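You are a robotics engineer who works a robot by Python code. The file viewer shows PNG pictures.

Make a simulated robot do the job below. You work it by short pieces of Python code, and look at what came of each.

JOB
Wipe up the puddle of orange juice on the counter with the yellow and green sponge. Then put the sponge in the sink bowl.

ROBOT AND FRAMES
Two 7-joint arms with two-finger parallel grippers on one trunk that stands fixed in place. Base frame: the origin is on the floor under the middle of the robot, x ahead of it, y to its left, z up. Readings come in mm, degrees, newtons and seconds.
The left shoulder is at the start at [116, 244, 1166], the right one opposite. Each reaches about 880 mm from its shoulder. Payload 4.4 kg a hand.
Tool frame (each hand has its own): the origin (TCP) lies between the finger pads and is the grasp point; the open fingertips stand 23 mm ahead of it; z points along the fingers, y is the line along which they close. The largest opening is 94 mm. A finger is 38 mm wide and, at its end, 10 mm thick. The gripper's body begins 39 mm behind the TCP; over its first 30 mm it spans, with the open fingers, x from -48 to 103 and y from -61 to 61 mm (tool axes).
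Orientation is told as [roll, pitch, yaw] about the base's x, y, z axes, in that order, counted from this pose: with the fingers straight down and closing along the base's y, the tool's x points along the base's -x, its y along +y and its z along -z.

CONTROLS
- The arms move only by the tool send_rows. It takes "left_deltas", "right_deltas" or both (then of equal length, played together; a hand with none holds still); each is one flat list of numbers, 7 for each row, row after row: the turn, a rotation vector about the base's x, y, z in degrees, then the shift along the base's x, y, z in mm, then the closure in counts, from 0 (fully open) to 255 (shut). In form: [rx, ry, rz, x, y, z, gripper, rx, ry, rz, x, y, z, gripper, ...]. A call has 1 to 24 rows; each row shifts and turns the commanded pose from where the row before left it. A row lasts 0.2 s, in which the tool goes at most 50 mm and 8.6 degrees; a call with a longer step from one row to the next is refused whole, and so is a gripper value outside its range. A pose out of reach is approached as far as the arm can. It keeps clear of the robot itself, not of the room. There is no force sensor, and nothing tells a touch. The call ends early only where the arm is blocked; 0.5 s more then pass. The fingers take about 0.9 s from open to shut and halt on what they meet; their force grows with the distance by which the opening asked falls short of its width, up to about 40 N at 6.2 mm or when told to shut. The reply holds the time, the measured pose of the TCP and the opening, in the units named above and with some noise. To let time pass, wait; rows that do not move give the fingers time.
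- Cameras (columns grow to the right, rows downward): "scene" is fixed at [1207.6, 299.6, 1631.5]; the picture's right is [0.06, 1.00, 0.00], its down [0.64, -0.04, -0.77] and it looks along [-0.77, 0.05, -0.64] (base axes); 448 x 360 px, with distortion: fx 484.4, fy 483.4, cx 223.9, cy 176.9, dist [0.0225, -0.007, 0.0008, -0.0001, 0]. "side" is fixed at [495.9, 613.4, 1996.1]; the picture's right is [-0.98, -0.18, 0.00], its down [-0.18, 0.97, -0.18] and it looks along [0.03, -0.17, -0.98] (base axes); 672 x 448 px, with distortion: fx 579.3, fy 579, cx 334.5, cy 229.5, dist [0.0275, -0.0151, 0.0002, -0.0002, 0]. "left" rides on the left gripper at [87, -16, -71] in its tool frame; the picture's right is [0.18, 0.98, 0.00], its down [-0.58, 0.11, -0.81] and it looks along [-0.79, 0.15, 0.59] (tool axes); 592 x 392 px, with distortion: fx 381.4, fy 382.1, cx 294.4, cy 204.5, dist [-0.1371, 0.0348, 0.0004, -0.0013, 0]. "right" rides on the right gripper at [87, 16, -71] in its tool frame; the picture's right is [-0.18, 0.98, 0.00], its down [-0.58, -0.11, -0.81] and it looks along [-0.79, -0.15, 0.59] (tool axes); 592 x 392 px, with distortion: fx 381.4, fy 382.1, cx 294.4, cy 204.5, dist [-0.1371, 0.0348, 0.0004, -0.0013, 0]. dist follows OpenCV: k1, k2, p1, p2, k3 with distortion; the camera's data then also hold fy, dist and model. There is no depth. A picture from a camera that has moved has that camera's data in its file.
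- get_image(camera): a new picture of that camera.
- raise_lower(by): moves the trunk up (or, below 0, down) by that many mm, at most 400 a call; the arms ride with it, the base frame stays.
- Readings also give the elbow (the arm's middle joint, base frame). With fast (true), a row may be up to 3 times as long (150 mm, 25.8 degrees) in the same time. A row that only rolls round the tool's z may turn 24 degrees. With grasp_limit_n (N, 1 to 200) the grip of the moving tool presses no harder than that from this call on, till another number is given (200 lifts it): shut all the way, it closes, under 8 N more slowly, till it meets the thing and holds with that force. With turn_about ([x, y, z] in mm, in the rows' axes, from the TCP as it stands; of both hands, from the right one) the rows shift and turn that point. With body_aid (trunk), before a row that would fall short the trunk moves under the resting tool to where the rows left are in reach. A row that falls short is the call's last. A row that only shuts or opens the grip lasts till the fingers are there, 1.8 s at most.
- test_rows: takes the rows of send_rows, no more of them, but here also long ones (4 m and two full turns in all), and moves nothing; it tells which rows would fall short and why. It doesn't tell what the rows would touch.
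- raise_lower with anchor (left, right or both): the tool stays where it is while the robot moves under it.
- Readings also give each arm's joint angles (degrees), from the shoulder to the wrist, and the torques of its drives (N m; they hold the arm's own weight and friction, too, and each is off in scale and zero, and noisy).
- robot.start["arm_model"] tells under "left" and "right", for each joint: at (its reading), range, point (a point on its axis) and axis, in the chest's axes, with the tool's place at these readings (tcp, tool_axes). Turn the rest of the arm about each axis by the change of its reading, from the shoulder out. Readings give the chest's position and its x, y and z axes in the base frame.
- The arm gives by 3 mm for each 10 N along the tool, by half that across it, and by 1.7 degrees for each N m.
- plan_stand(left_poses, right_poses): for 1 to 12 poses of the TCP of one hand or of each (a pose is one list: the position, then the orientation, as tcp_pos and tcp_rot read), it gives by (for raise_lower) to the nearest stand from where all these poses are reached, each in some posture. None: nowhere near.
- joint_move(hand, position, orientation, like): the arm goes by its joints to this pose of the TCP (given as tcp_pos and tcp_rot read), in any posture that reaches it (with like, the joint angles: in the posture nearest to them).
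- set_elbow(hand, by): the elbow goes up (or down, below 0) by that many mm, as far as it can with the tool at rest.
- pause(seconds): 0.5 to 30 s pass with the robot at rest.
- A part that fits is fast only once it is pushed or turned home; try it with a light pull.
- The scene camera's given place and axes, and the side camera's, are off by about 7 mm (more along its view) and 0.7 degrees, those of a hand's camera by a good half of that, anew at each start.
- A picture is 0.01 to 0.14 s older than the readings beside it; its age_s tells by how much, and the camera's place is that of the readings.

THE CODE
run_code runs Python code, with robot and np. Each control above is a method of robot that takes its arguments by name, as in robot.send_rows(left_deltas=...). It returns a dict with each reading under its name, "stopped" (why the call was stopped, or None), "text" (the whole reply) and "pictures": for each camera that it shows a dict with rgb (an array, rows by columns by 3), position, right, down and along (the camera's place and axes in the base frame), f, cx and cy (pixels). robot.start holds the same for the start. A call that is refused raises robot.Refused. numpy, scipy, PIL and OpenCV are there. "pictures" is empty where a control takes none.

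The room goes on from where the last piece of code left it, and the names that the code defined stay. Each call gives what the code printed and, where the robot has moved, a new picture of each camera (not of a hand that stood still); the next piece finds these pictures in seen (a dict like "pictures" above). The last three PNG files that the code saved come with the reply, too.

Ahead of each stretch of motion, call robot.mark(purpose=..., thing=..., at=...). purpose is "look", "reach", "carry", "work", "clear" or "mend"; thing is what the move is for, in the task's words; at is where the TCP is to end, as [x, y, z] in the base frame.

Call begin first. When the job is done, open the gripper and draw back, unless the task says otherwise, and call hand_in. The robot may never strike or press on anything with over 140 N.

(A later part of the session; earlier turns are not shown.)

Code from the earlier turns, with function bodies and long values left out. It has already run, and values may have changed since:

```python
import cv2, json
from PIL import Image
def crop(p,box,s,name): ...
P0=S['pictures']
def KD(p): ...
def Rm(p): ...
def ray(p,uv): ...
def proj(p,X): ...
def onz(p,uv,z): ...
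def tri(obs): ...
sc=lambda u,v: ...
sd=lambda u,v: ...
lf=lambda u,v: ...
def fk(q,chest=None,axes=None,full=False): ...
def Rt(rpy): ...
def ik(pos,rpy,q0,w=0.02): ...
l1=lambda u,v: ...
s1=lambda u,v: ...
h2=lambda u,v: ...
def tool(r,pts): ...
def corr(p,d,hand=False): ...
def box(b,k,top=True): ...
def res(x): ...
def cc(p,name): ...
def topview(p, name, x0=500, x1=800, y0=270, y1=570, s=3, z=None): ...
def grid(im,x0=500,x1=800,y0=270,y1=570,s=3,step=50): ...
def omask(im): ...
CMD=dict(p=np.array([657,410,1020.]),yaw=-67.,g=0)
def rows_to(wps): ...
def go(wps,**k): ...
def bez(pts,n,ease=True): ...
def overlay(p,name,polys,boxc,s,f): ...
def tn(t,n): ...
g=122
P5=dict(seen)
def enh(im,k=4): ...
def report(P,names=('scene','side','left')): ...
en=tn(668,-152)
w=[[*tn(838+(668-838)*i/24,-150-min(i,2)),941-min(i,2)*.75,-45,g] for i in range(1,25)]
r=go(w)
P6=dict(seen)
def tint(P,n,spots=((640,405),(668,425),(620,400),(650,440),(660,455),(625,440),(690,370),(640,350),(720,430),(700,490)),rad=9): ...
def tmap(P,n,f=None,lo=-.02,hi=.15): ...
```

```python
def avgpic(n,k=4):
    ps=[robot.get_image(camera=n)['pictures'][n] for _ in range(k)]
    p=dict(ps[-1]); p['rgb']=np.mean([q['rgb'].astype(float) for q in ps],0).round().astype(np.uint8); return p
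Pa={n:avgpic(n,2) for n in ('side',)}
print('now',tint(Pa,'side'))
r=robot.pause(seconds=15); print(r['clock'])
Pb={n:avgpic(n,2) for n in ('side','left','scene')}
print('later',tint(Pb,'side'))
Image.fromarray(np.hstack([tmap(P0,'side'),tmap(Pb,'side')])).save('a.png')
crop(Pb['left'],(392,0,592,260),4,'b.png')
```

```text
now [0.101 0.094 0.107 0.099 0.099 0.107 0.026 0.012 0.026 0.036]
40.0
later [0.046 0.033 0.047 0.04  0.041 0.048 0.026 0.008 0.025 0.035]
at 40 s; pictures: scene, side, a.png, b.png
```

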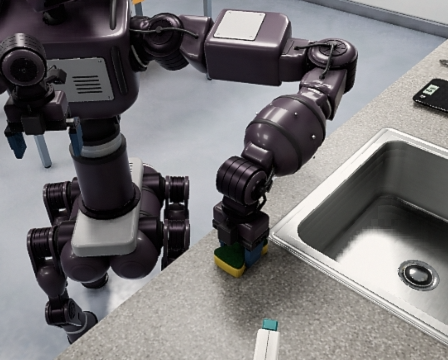

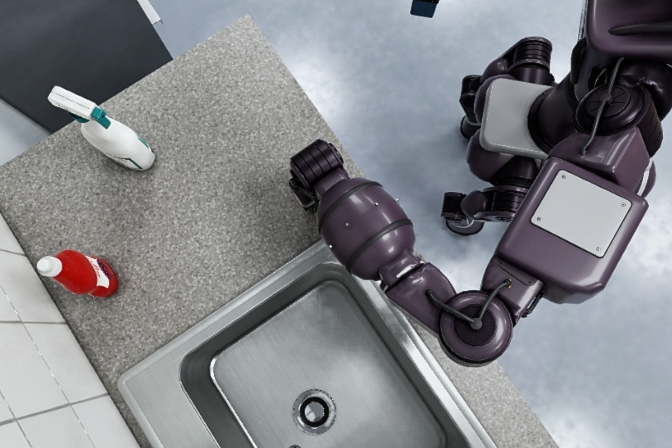

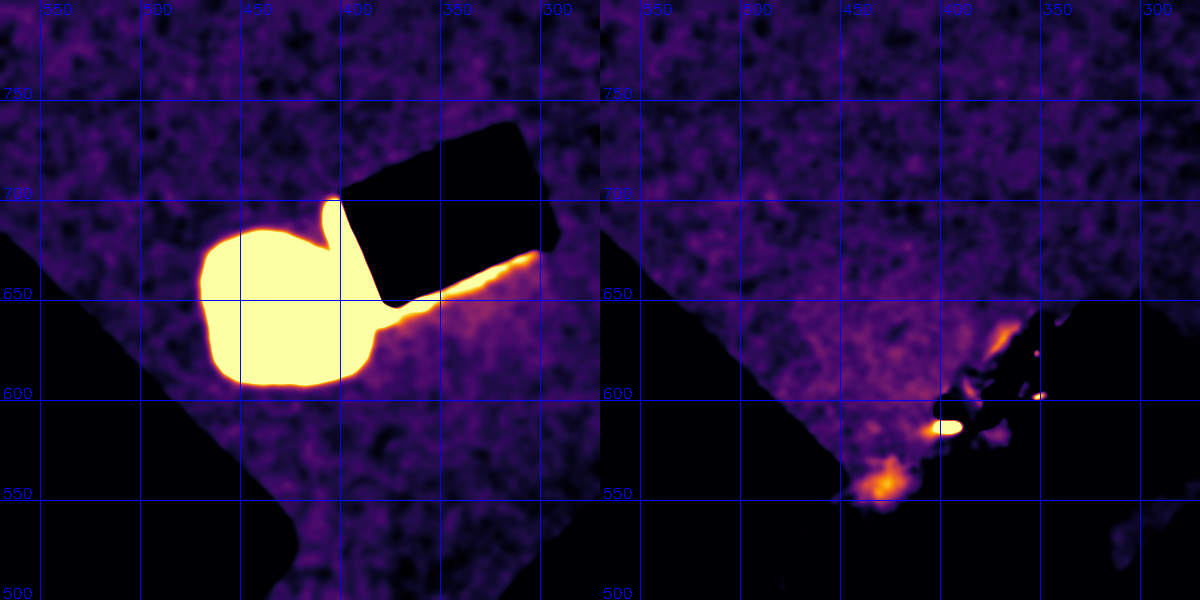

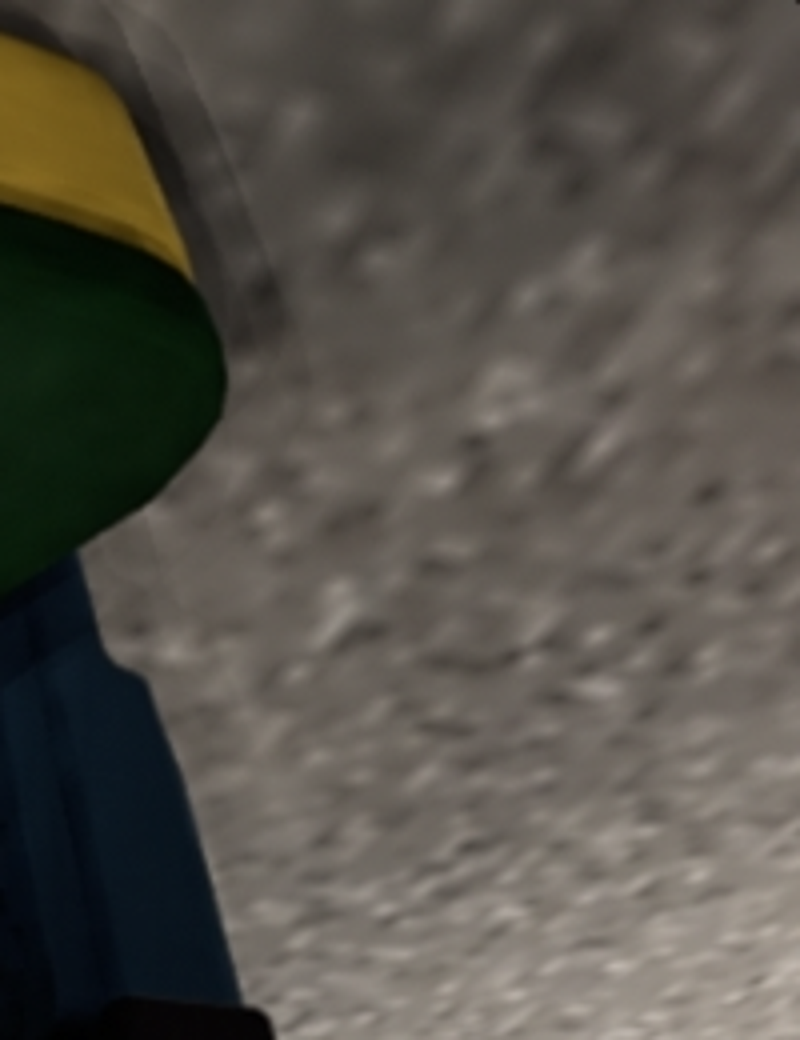

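```python
def TN(p): return np.round([(p[0]+p[1])/2**.5,(p[1]-p[0])/2**.5,p[2]])
A=cc(P0['scene'],'scene');B=cc(P0['side'],'side');C=cc(P0['left'],'left')
for n,uv in dict(fc1=(330,281),fc2=(210,362),fc3=(445,440),fmid=(270,315),ffront=(400,365)).items(): print(n,TN(onz(B,uv,742)))
for n,uv in dict(b1=(270,299),b2=(410,343),b3=(200,405)).items(): print(n,TN(onz(B,uv,910)))
print('floor corner', tri([(B,(213,358)),(C,(408,163))]))
print('floor corner 2', tri([(B,(446,440)),(A,(396,198))]))
for z in (1000,1050,1100,1150,1200,1250):
    X=onz(B,(295,446),z); print(z,X.round(),TN(X),proj(A,X).round(),proj(C,X).round())
print(TN(onz(C,(545,218),912)))
im,X,Y=topview(P0['side'],'side',x0=350,x1=800,y0=450,y1=900,s=2,z=742); Image.fromarray(grid(im,350,800,450,900,2)).save('a.png')
crop(P0['side'],(240,370,380,448),7,'b.png')
PL=np.array([*tn(835,65),778]); print(PL)
c0=CMD['p']
path=bez([[*c0,-45,g],[*c0[:2],1000,-45,g],[*PL[:2],1060,-45,g],[*PL[:2],900,-45,g],[*PL,-45,g]],20)
for p_ in path: print(TN(p_))
print(robot.test_rows(left_deltas=rows_to(path)[0])['text'])
```

```text
fc1 [741. -18. 742.]
fc2 [1046.  -19.  742.]
fc3 [728. 385. 742.]
fmid [888. -30. 742.]
ffront [717. 211. 742.]
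b1 [858. -40. 910.]
b2 [689. 172. 910.]
b3 [1065.   49.  910.]
floor corner (array([739.9, 721.3, 762. ]), [7.4, 7.4])
floor corner 2 (array([248.8, 805.5, 737.3]), [20.8, 20.8])
1000 [ 533.  807. 1000.] [ 948.  193. 1000.] [[465. 193.]] [[560. 206.]]
1050 [ 532.  797. 1050.] [ 940.  188. 1050.] [[468. 173.]] [[570. 238.]]
1100 [ 530.  788. 1100.] [ 932.  182. 1100.] [[471. 151.]] [[582. 275.]]
1150 [ 528.  778. 1150.] [ 923.  177. 1150.] [[474. 128.]] [[595. 317.]]
1200 [ 526.  768. 1200.] [ 915.  171. 1200.] [[477. 103.]] [[609. 367.]]
1250 [ 524.  758. 1250.] [ 907.  165. 1250.] [[481.  76.]] [[626. 425.]]
[1135.  190.  912.]
[544.47222151 636.39610307 778.        ]
[ 669. -151.  946.]
[ 672. -147.  955.]
[ 678. -139.  964.]
[ 687. -128.  973.]
[ 699. -112.  982.]
[714. -92. 989.]
[731. -70. 993.]
[749. -47. 993.]
[766. -24. 989.]
[783.  -3. 980.]
[797.  16. 966.]
[810.  32. 948.]
[819.  44. 927.]
[826.  53. 903.]
[830.  59. 879.]
[833.  62. 854.]
[834.  64. 831.]
[835.  65. 810.]
[835.  65. 792.]
[835.  65. 778.]
every row is in reach
at 40 s; pictures: scene, side, a.png, b.png
```

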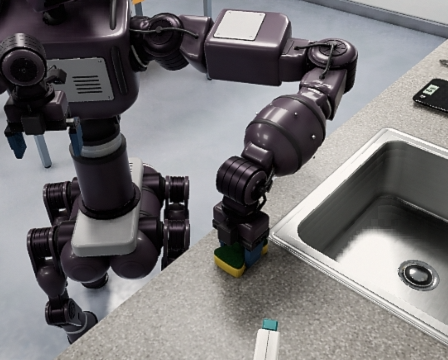

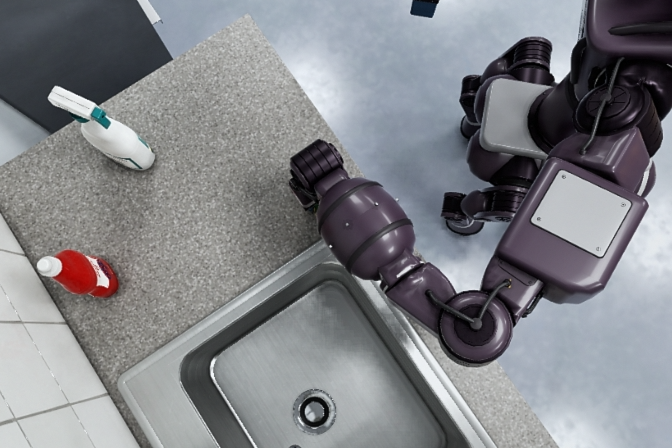

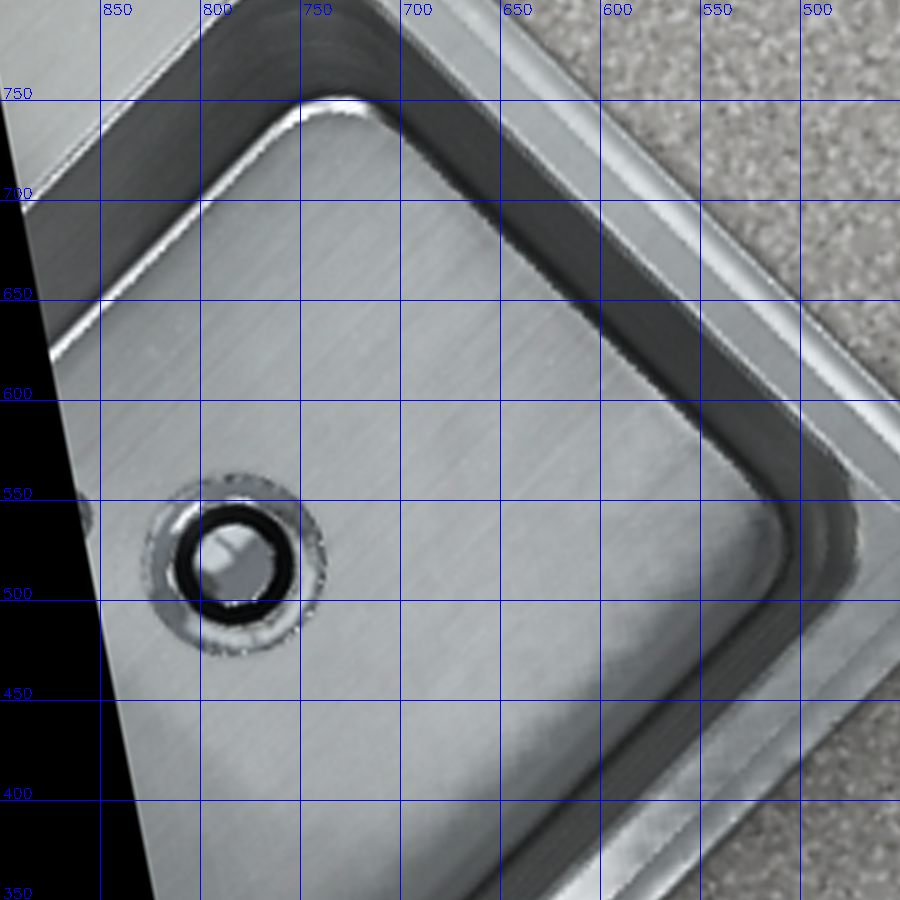

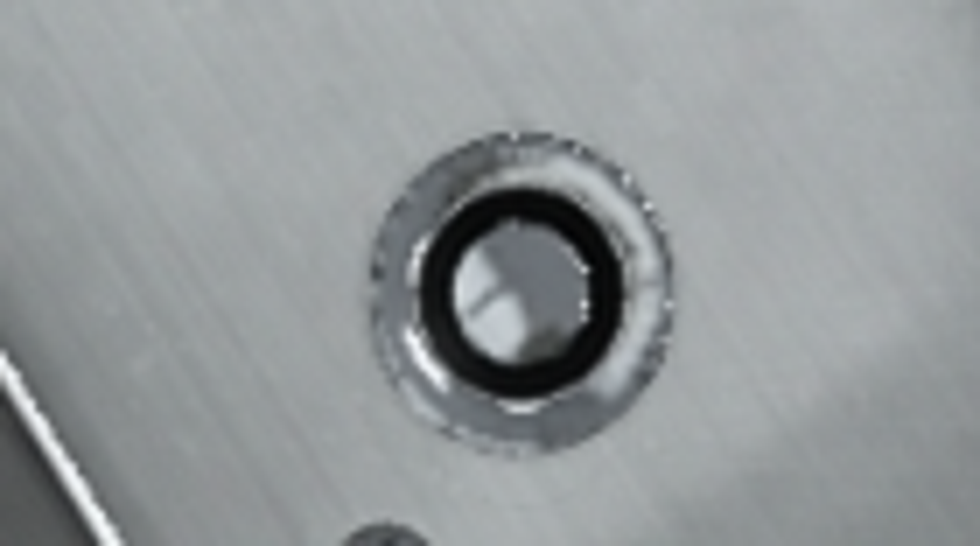

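```python
th=np.linspace(0,2*np.pi,60)
def ring(z):
    c=onz(B,(240+(521+.5)/7-.5,370+(293+.5)/7-.5),z); e=onz(B,(240+(673+.5)/7-.5,370+(293+.5)/7-.5),z); r_=np.linalg.norm(c-e)
    return c+np.c_[np.cos(th),np.sin(th),0*th]*r_
def ov(p,boxc,s,zs,f):
    im=Image.fromarray(p['rgb']).crop(boxc); im=np.array(im.resize((im.width*s,im.height*s),Image.BICUBIC))
    for z,col in zip(zs,[(255,0,0),(0,255,0),(0,100,255)]):
        uv=(proj(p,ring(z))-boxc[:2]+.5)*s-.5
        cv2.polylines(im,[uv.round().astype(np.int32)],True,col,1)
    Image.fromarray(im).save(f)
ov(A,(388,248,448,302),14,(730,740,750),'a.png'); ov(C,(450,35,530,105),11,(730,740,750),'b.png')
```

```text
at 40 s; pictures: a.png, b.png
```

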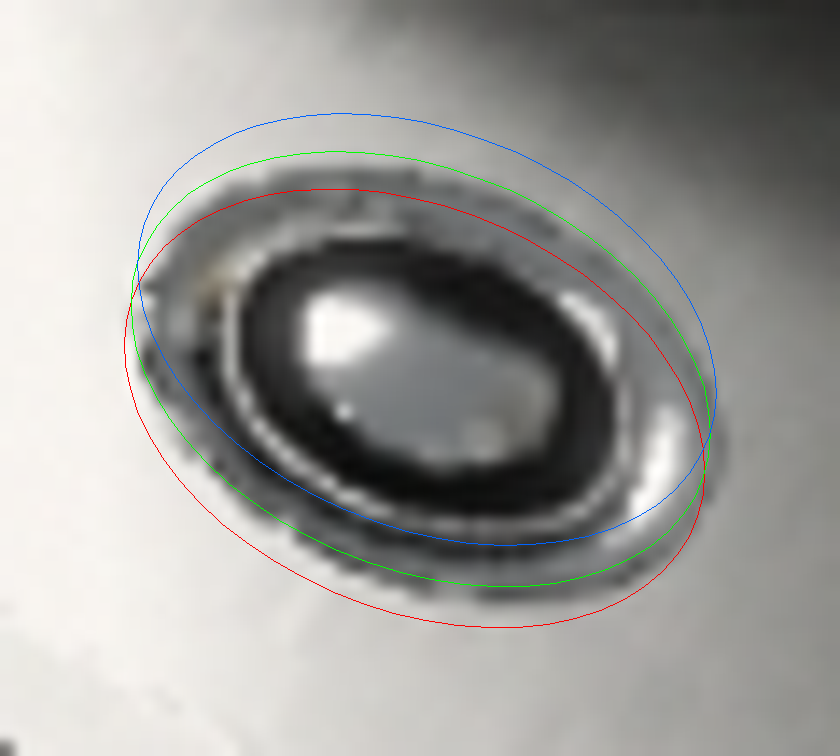

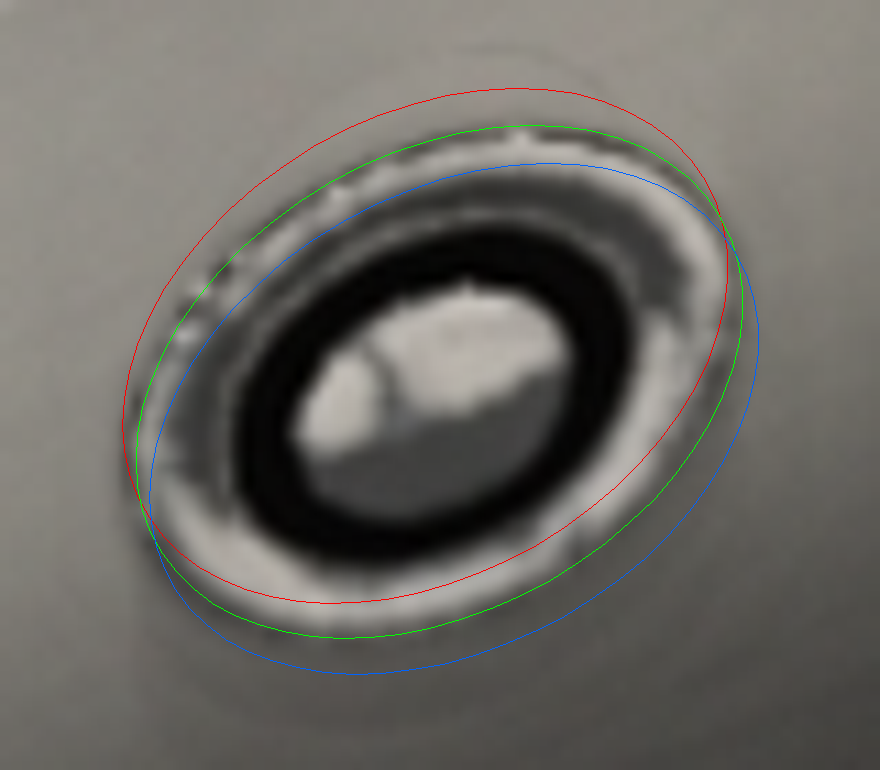

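```python
PL=np.array([*tn(828,68),773])
path=bez([[*c0,-45,g],[*c0[:2],1005,-45,g],[*PL[:2],1065,-45,g],[*PL[:2],900,-45,g],[*PL,-45,g]],20)
robot.mark(purpose='carry',thing='sponge into the sink bowl',at=PL.tolist())
r=go(path); R7=r
```

```text
{'stopped': None, 'clock': 44.5, 'left_tcp_pos': [536.6, 633.7, 773.3], 'left_tcp_rot': [0.0, 0.0, -45.1], 'left_gripper_width': 50.5, 'left_joint angles': [47.9, 87.8, -67.7, 77.3, 99.5, -52.5, -46.2], 'left_joint torques': [12.5, 21.5, 6.57, -1.9, -0.18, 0.03, 0.09]}
at 44 s; pictures: scene, left, side
```

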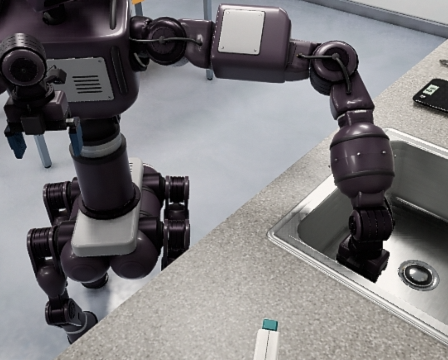

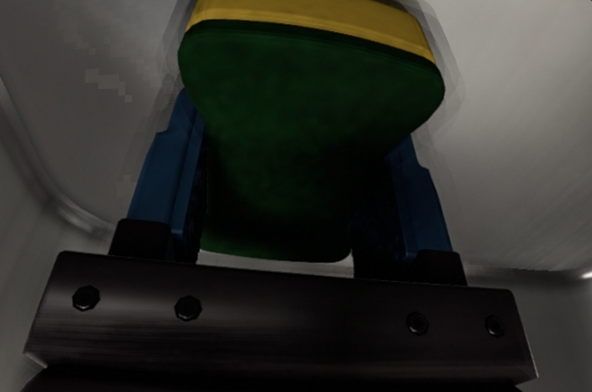

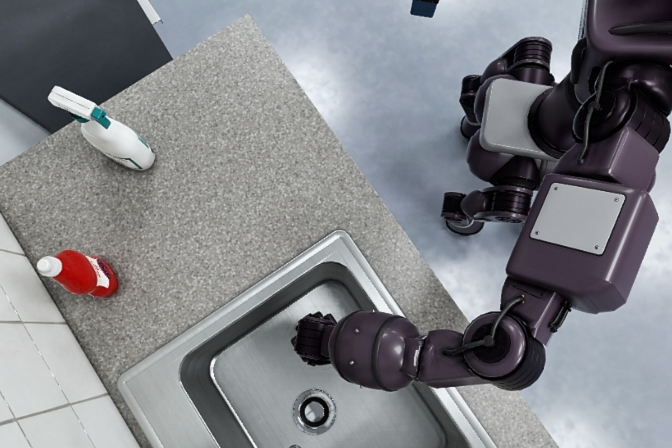

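```python
P7=dict(seen)
print(tint(P7,'side'),tint(P7,'scene'))
Image.fromarray(np.hstack([tmap(P7,'scene'),tmap(P7,'side')])).save('a.png')
im1=topview(P7['scene'],'scene',s=2)[0];im2=topview(P7['side'],'side',s=2)[0]
Image.fromarray(np.hstack([im1,im2])).save('b.png')
gm=lambda im:(255*(im/255.)**.6).astype(np.uint8)
Image.fromarray(np.vstack([gm(P6['left']['rgb'][:200]),gm(P7['left']['rgb'][:200])])).resize((1184,800),Image.BICUBIC).save('c.png')
```

```text
[0.029 0.024 0.026 0.024 0.029 0.032 0.017 0.019 0.017 0.03 ] [0.066 0.068 0.068 0.069 0.072 0.072 0.057 0.055 0.061 0.073]
at 44 s; pictures: a.png, b.png, c.png
```

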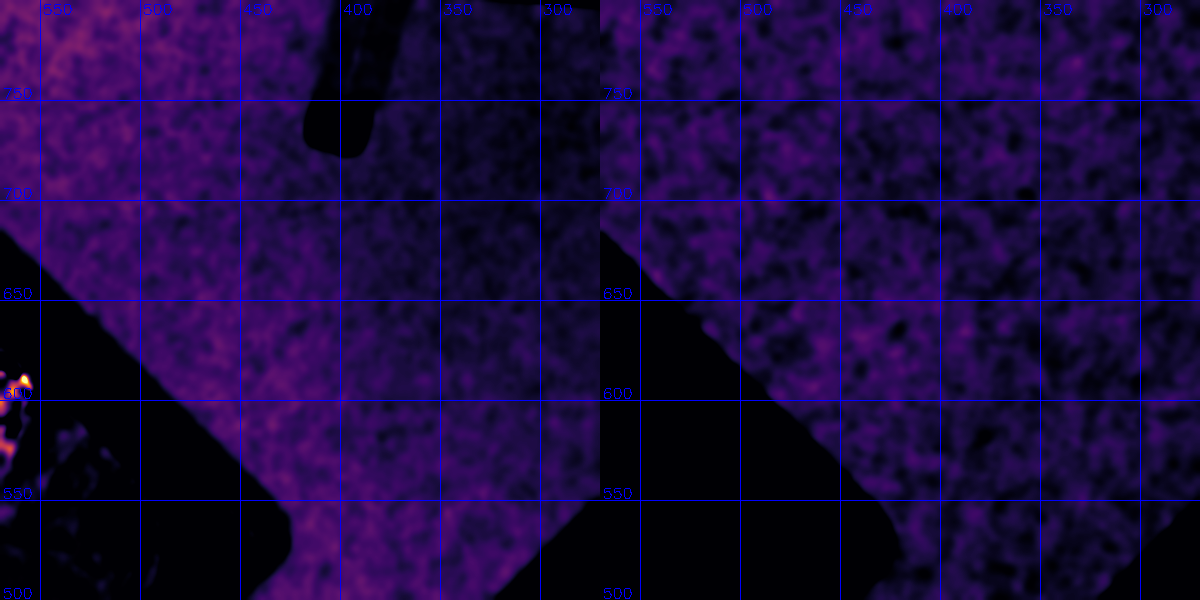

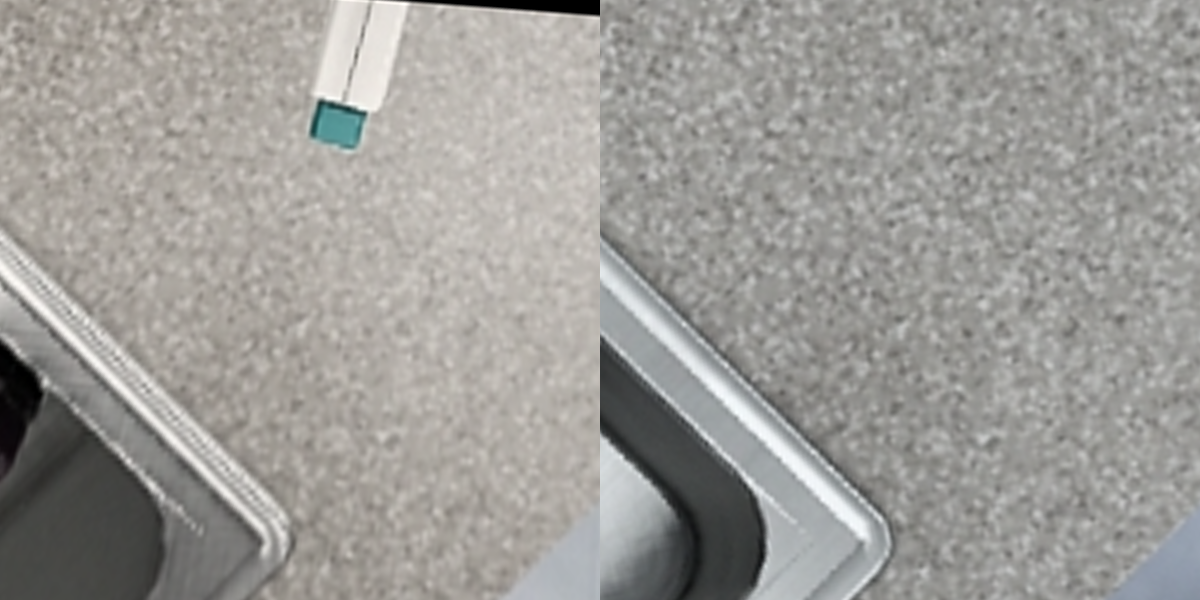

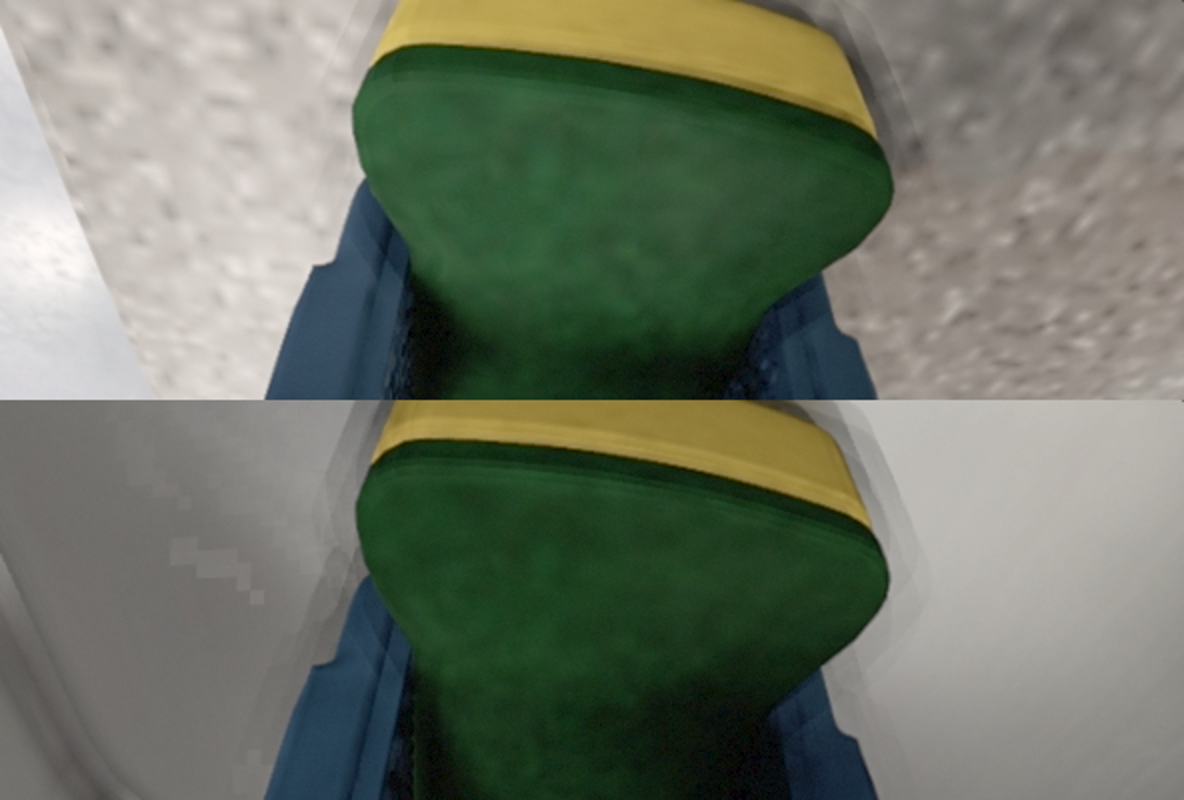

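```python
PL2=PL-[0,0,4]
robot.mark(purpose='carry',thing='sponge onto the floor of the sink bowl',at=PL2.tolist())
r=go([[*(PL-[0,0,2.5]),-45,g],[*PL2,-45,g]]); R8=r
```

```text
{'stopped': None, 'clock': 45.1, 'left_tcp_pos': [537.2, 633.2, 772.9], 'left_tcp_rot': [0.1, 0.0, -45.1], 'left_gripper_width': 50.5, 'left_joint angles': [47.8, 87.5, -67.7, 77.0, 99.2, -52.4, -46.0], 'left_joint torques': [11.03, 17.96, 6.01, -1.0, -0.04, 0.06, 0.11]}
at 45 s; pictures: scene, side
```

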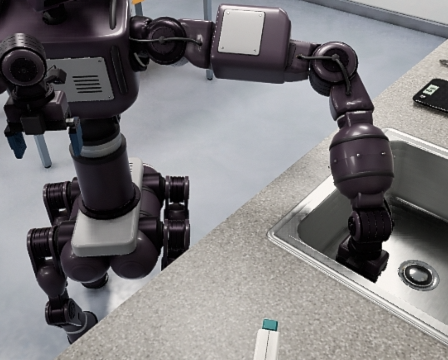

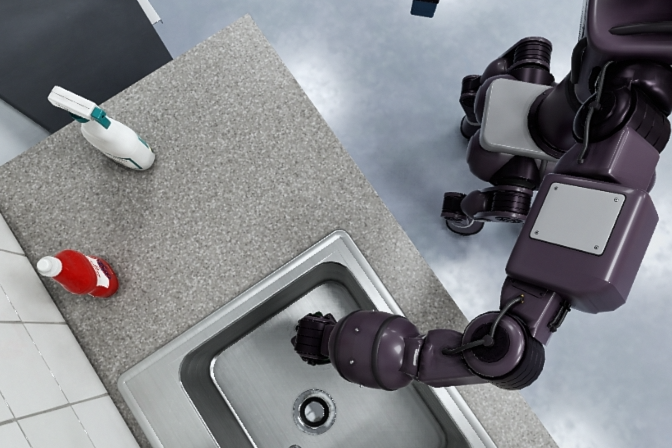

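```python
END=np.array([*tn(660,10),1070])
robot.mark(purpose='clear',thing='sponge in the sink bowl',at=END.tolist())
w=[[*(PL+[0,0,-1]),-45,80],[*PL,-45,0],[*PL,-45,0],[*PL,-45,0],[*(PL+[0,0,2]),-45,0]]
w+=bez([[*(PL+[0,0,2]),-45,0],[*PL[:2],930,-45,0],[*PL[:2],1060,-45,0],[*END,-45,0]],14)
print([TN(x_).tolist() for x_ in w])
tr=robot.test_rows(left_deltas=rows_to(w)[0])['text']; print(tr)
if 'every row' in tr: r=go(w); R9=r
```

```text
[[828.0, 68.0, 772.0], [828.0, 68.0, 773.0], [828.0, 68.0, 773.0], [828.0, 68.0, 773.0], [828.0, 68.0, 775.0], [828.0, 68.0, 795.0], [828.0, 68.0, 820.0], [827.0, 68.0, 850.0], [826.0, 67.0, 882.0], [822.0, 66.0, 915.0], [816.0, 64.0, 947.0], [807.0, 61.0, 977.0], [794.0, 56.0, 1003.0], [776.0, 50.0, 1026.0], [755.0, 43.0, 1043.0], [731.0, 34.0, 1056.0], [705.0, 26.0, 1064.0], [681.0, 17.0, 1068.0], [660.0, 10.0, 1070.0]]
every row is in reach
{'stopped': None, 'clock': 49.4, 'left_tcp_pos': [460.2, 475.0, 1069.0], 'left_tcp_rot': [0.1, 0.0, -45.0], 'left_gripper_width': 93.7, 'left_joint angles': [61.5, 121.4, -52.9, 123.9, 109.9, -71.7, -21.3], 'left_joint torques': [7.92, 15.14, 7.71, -3.95, 0.0, -0.1, 0.05]}
at 49 s; pictures: scene, left, side
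```

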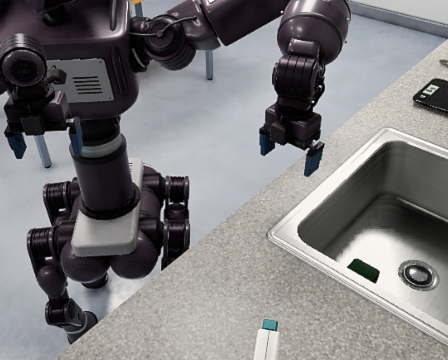

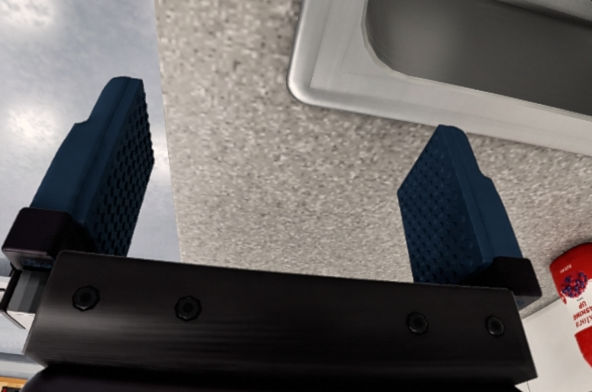

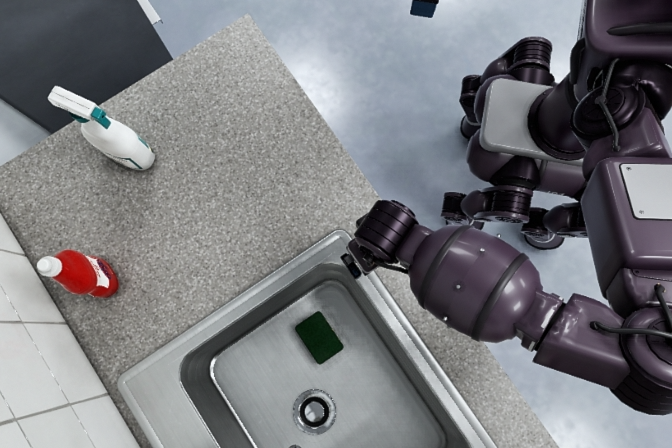

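Request:
hand_in()

```text
Handed in.
```

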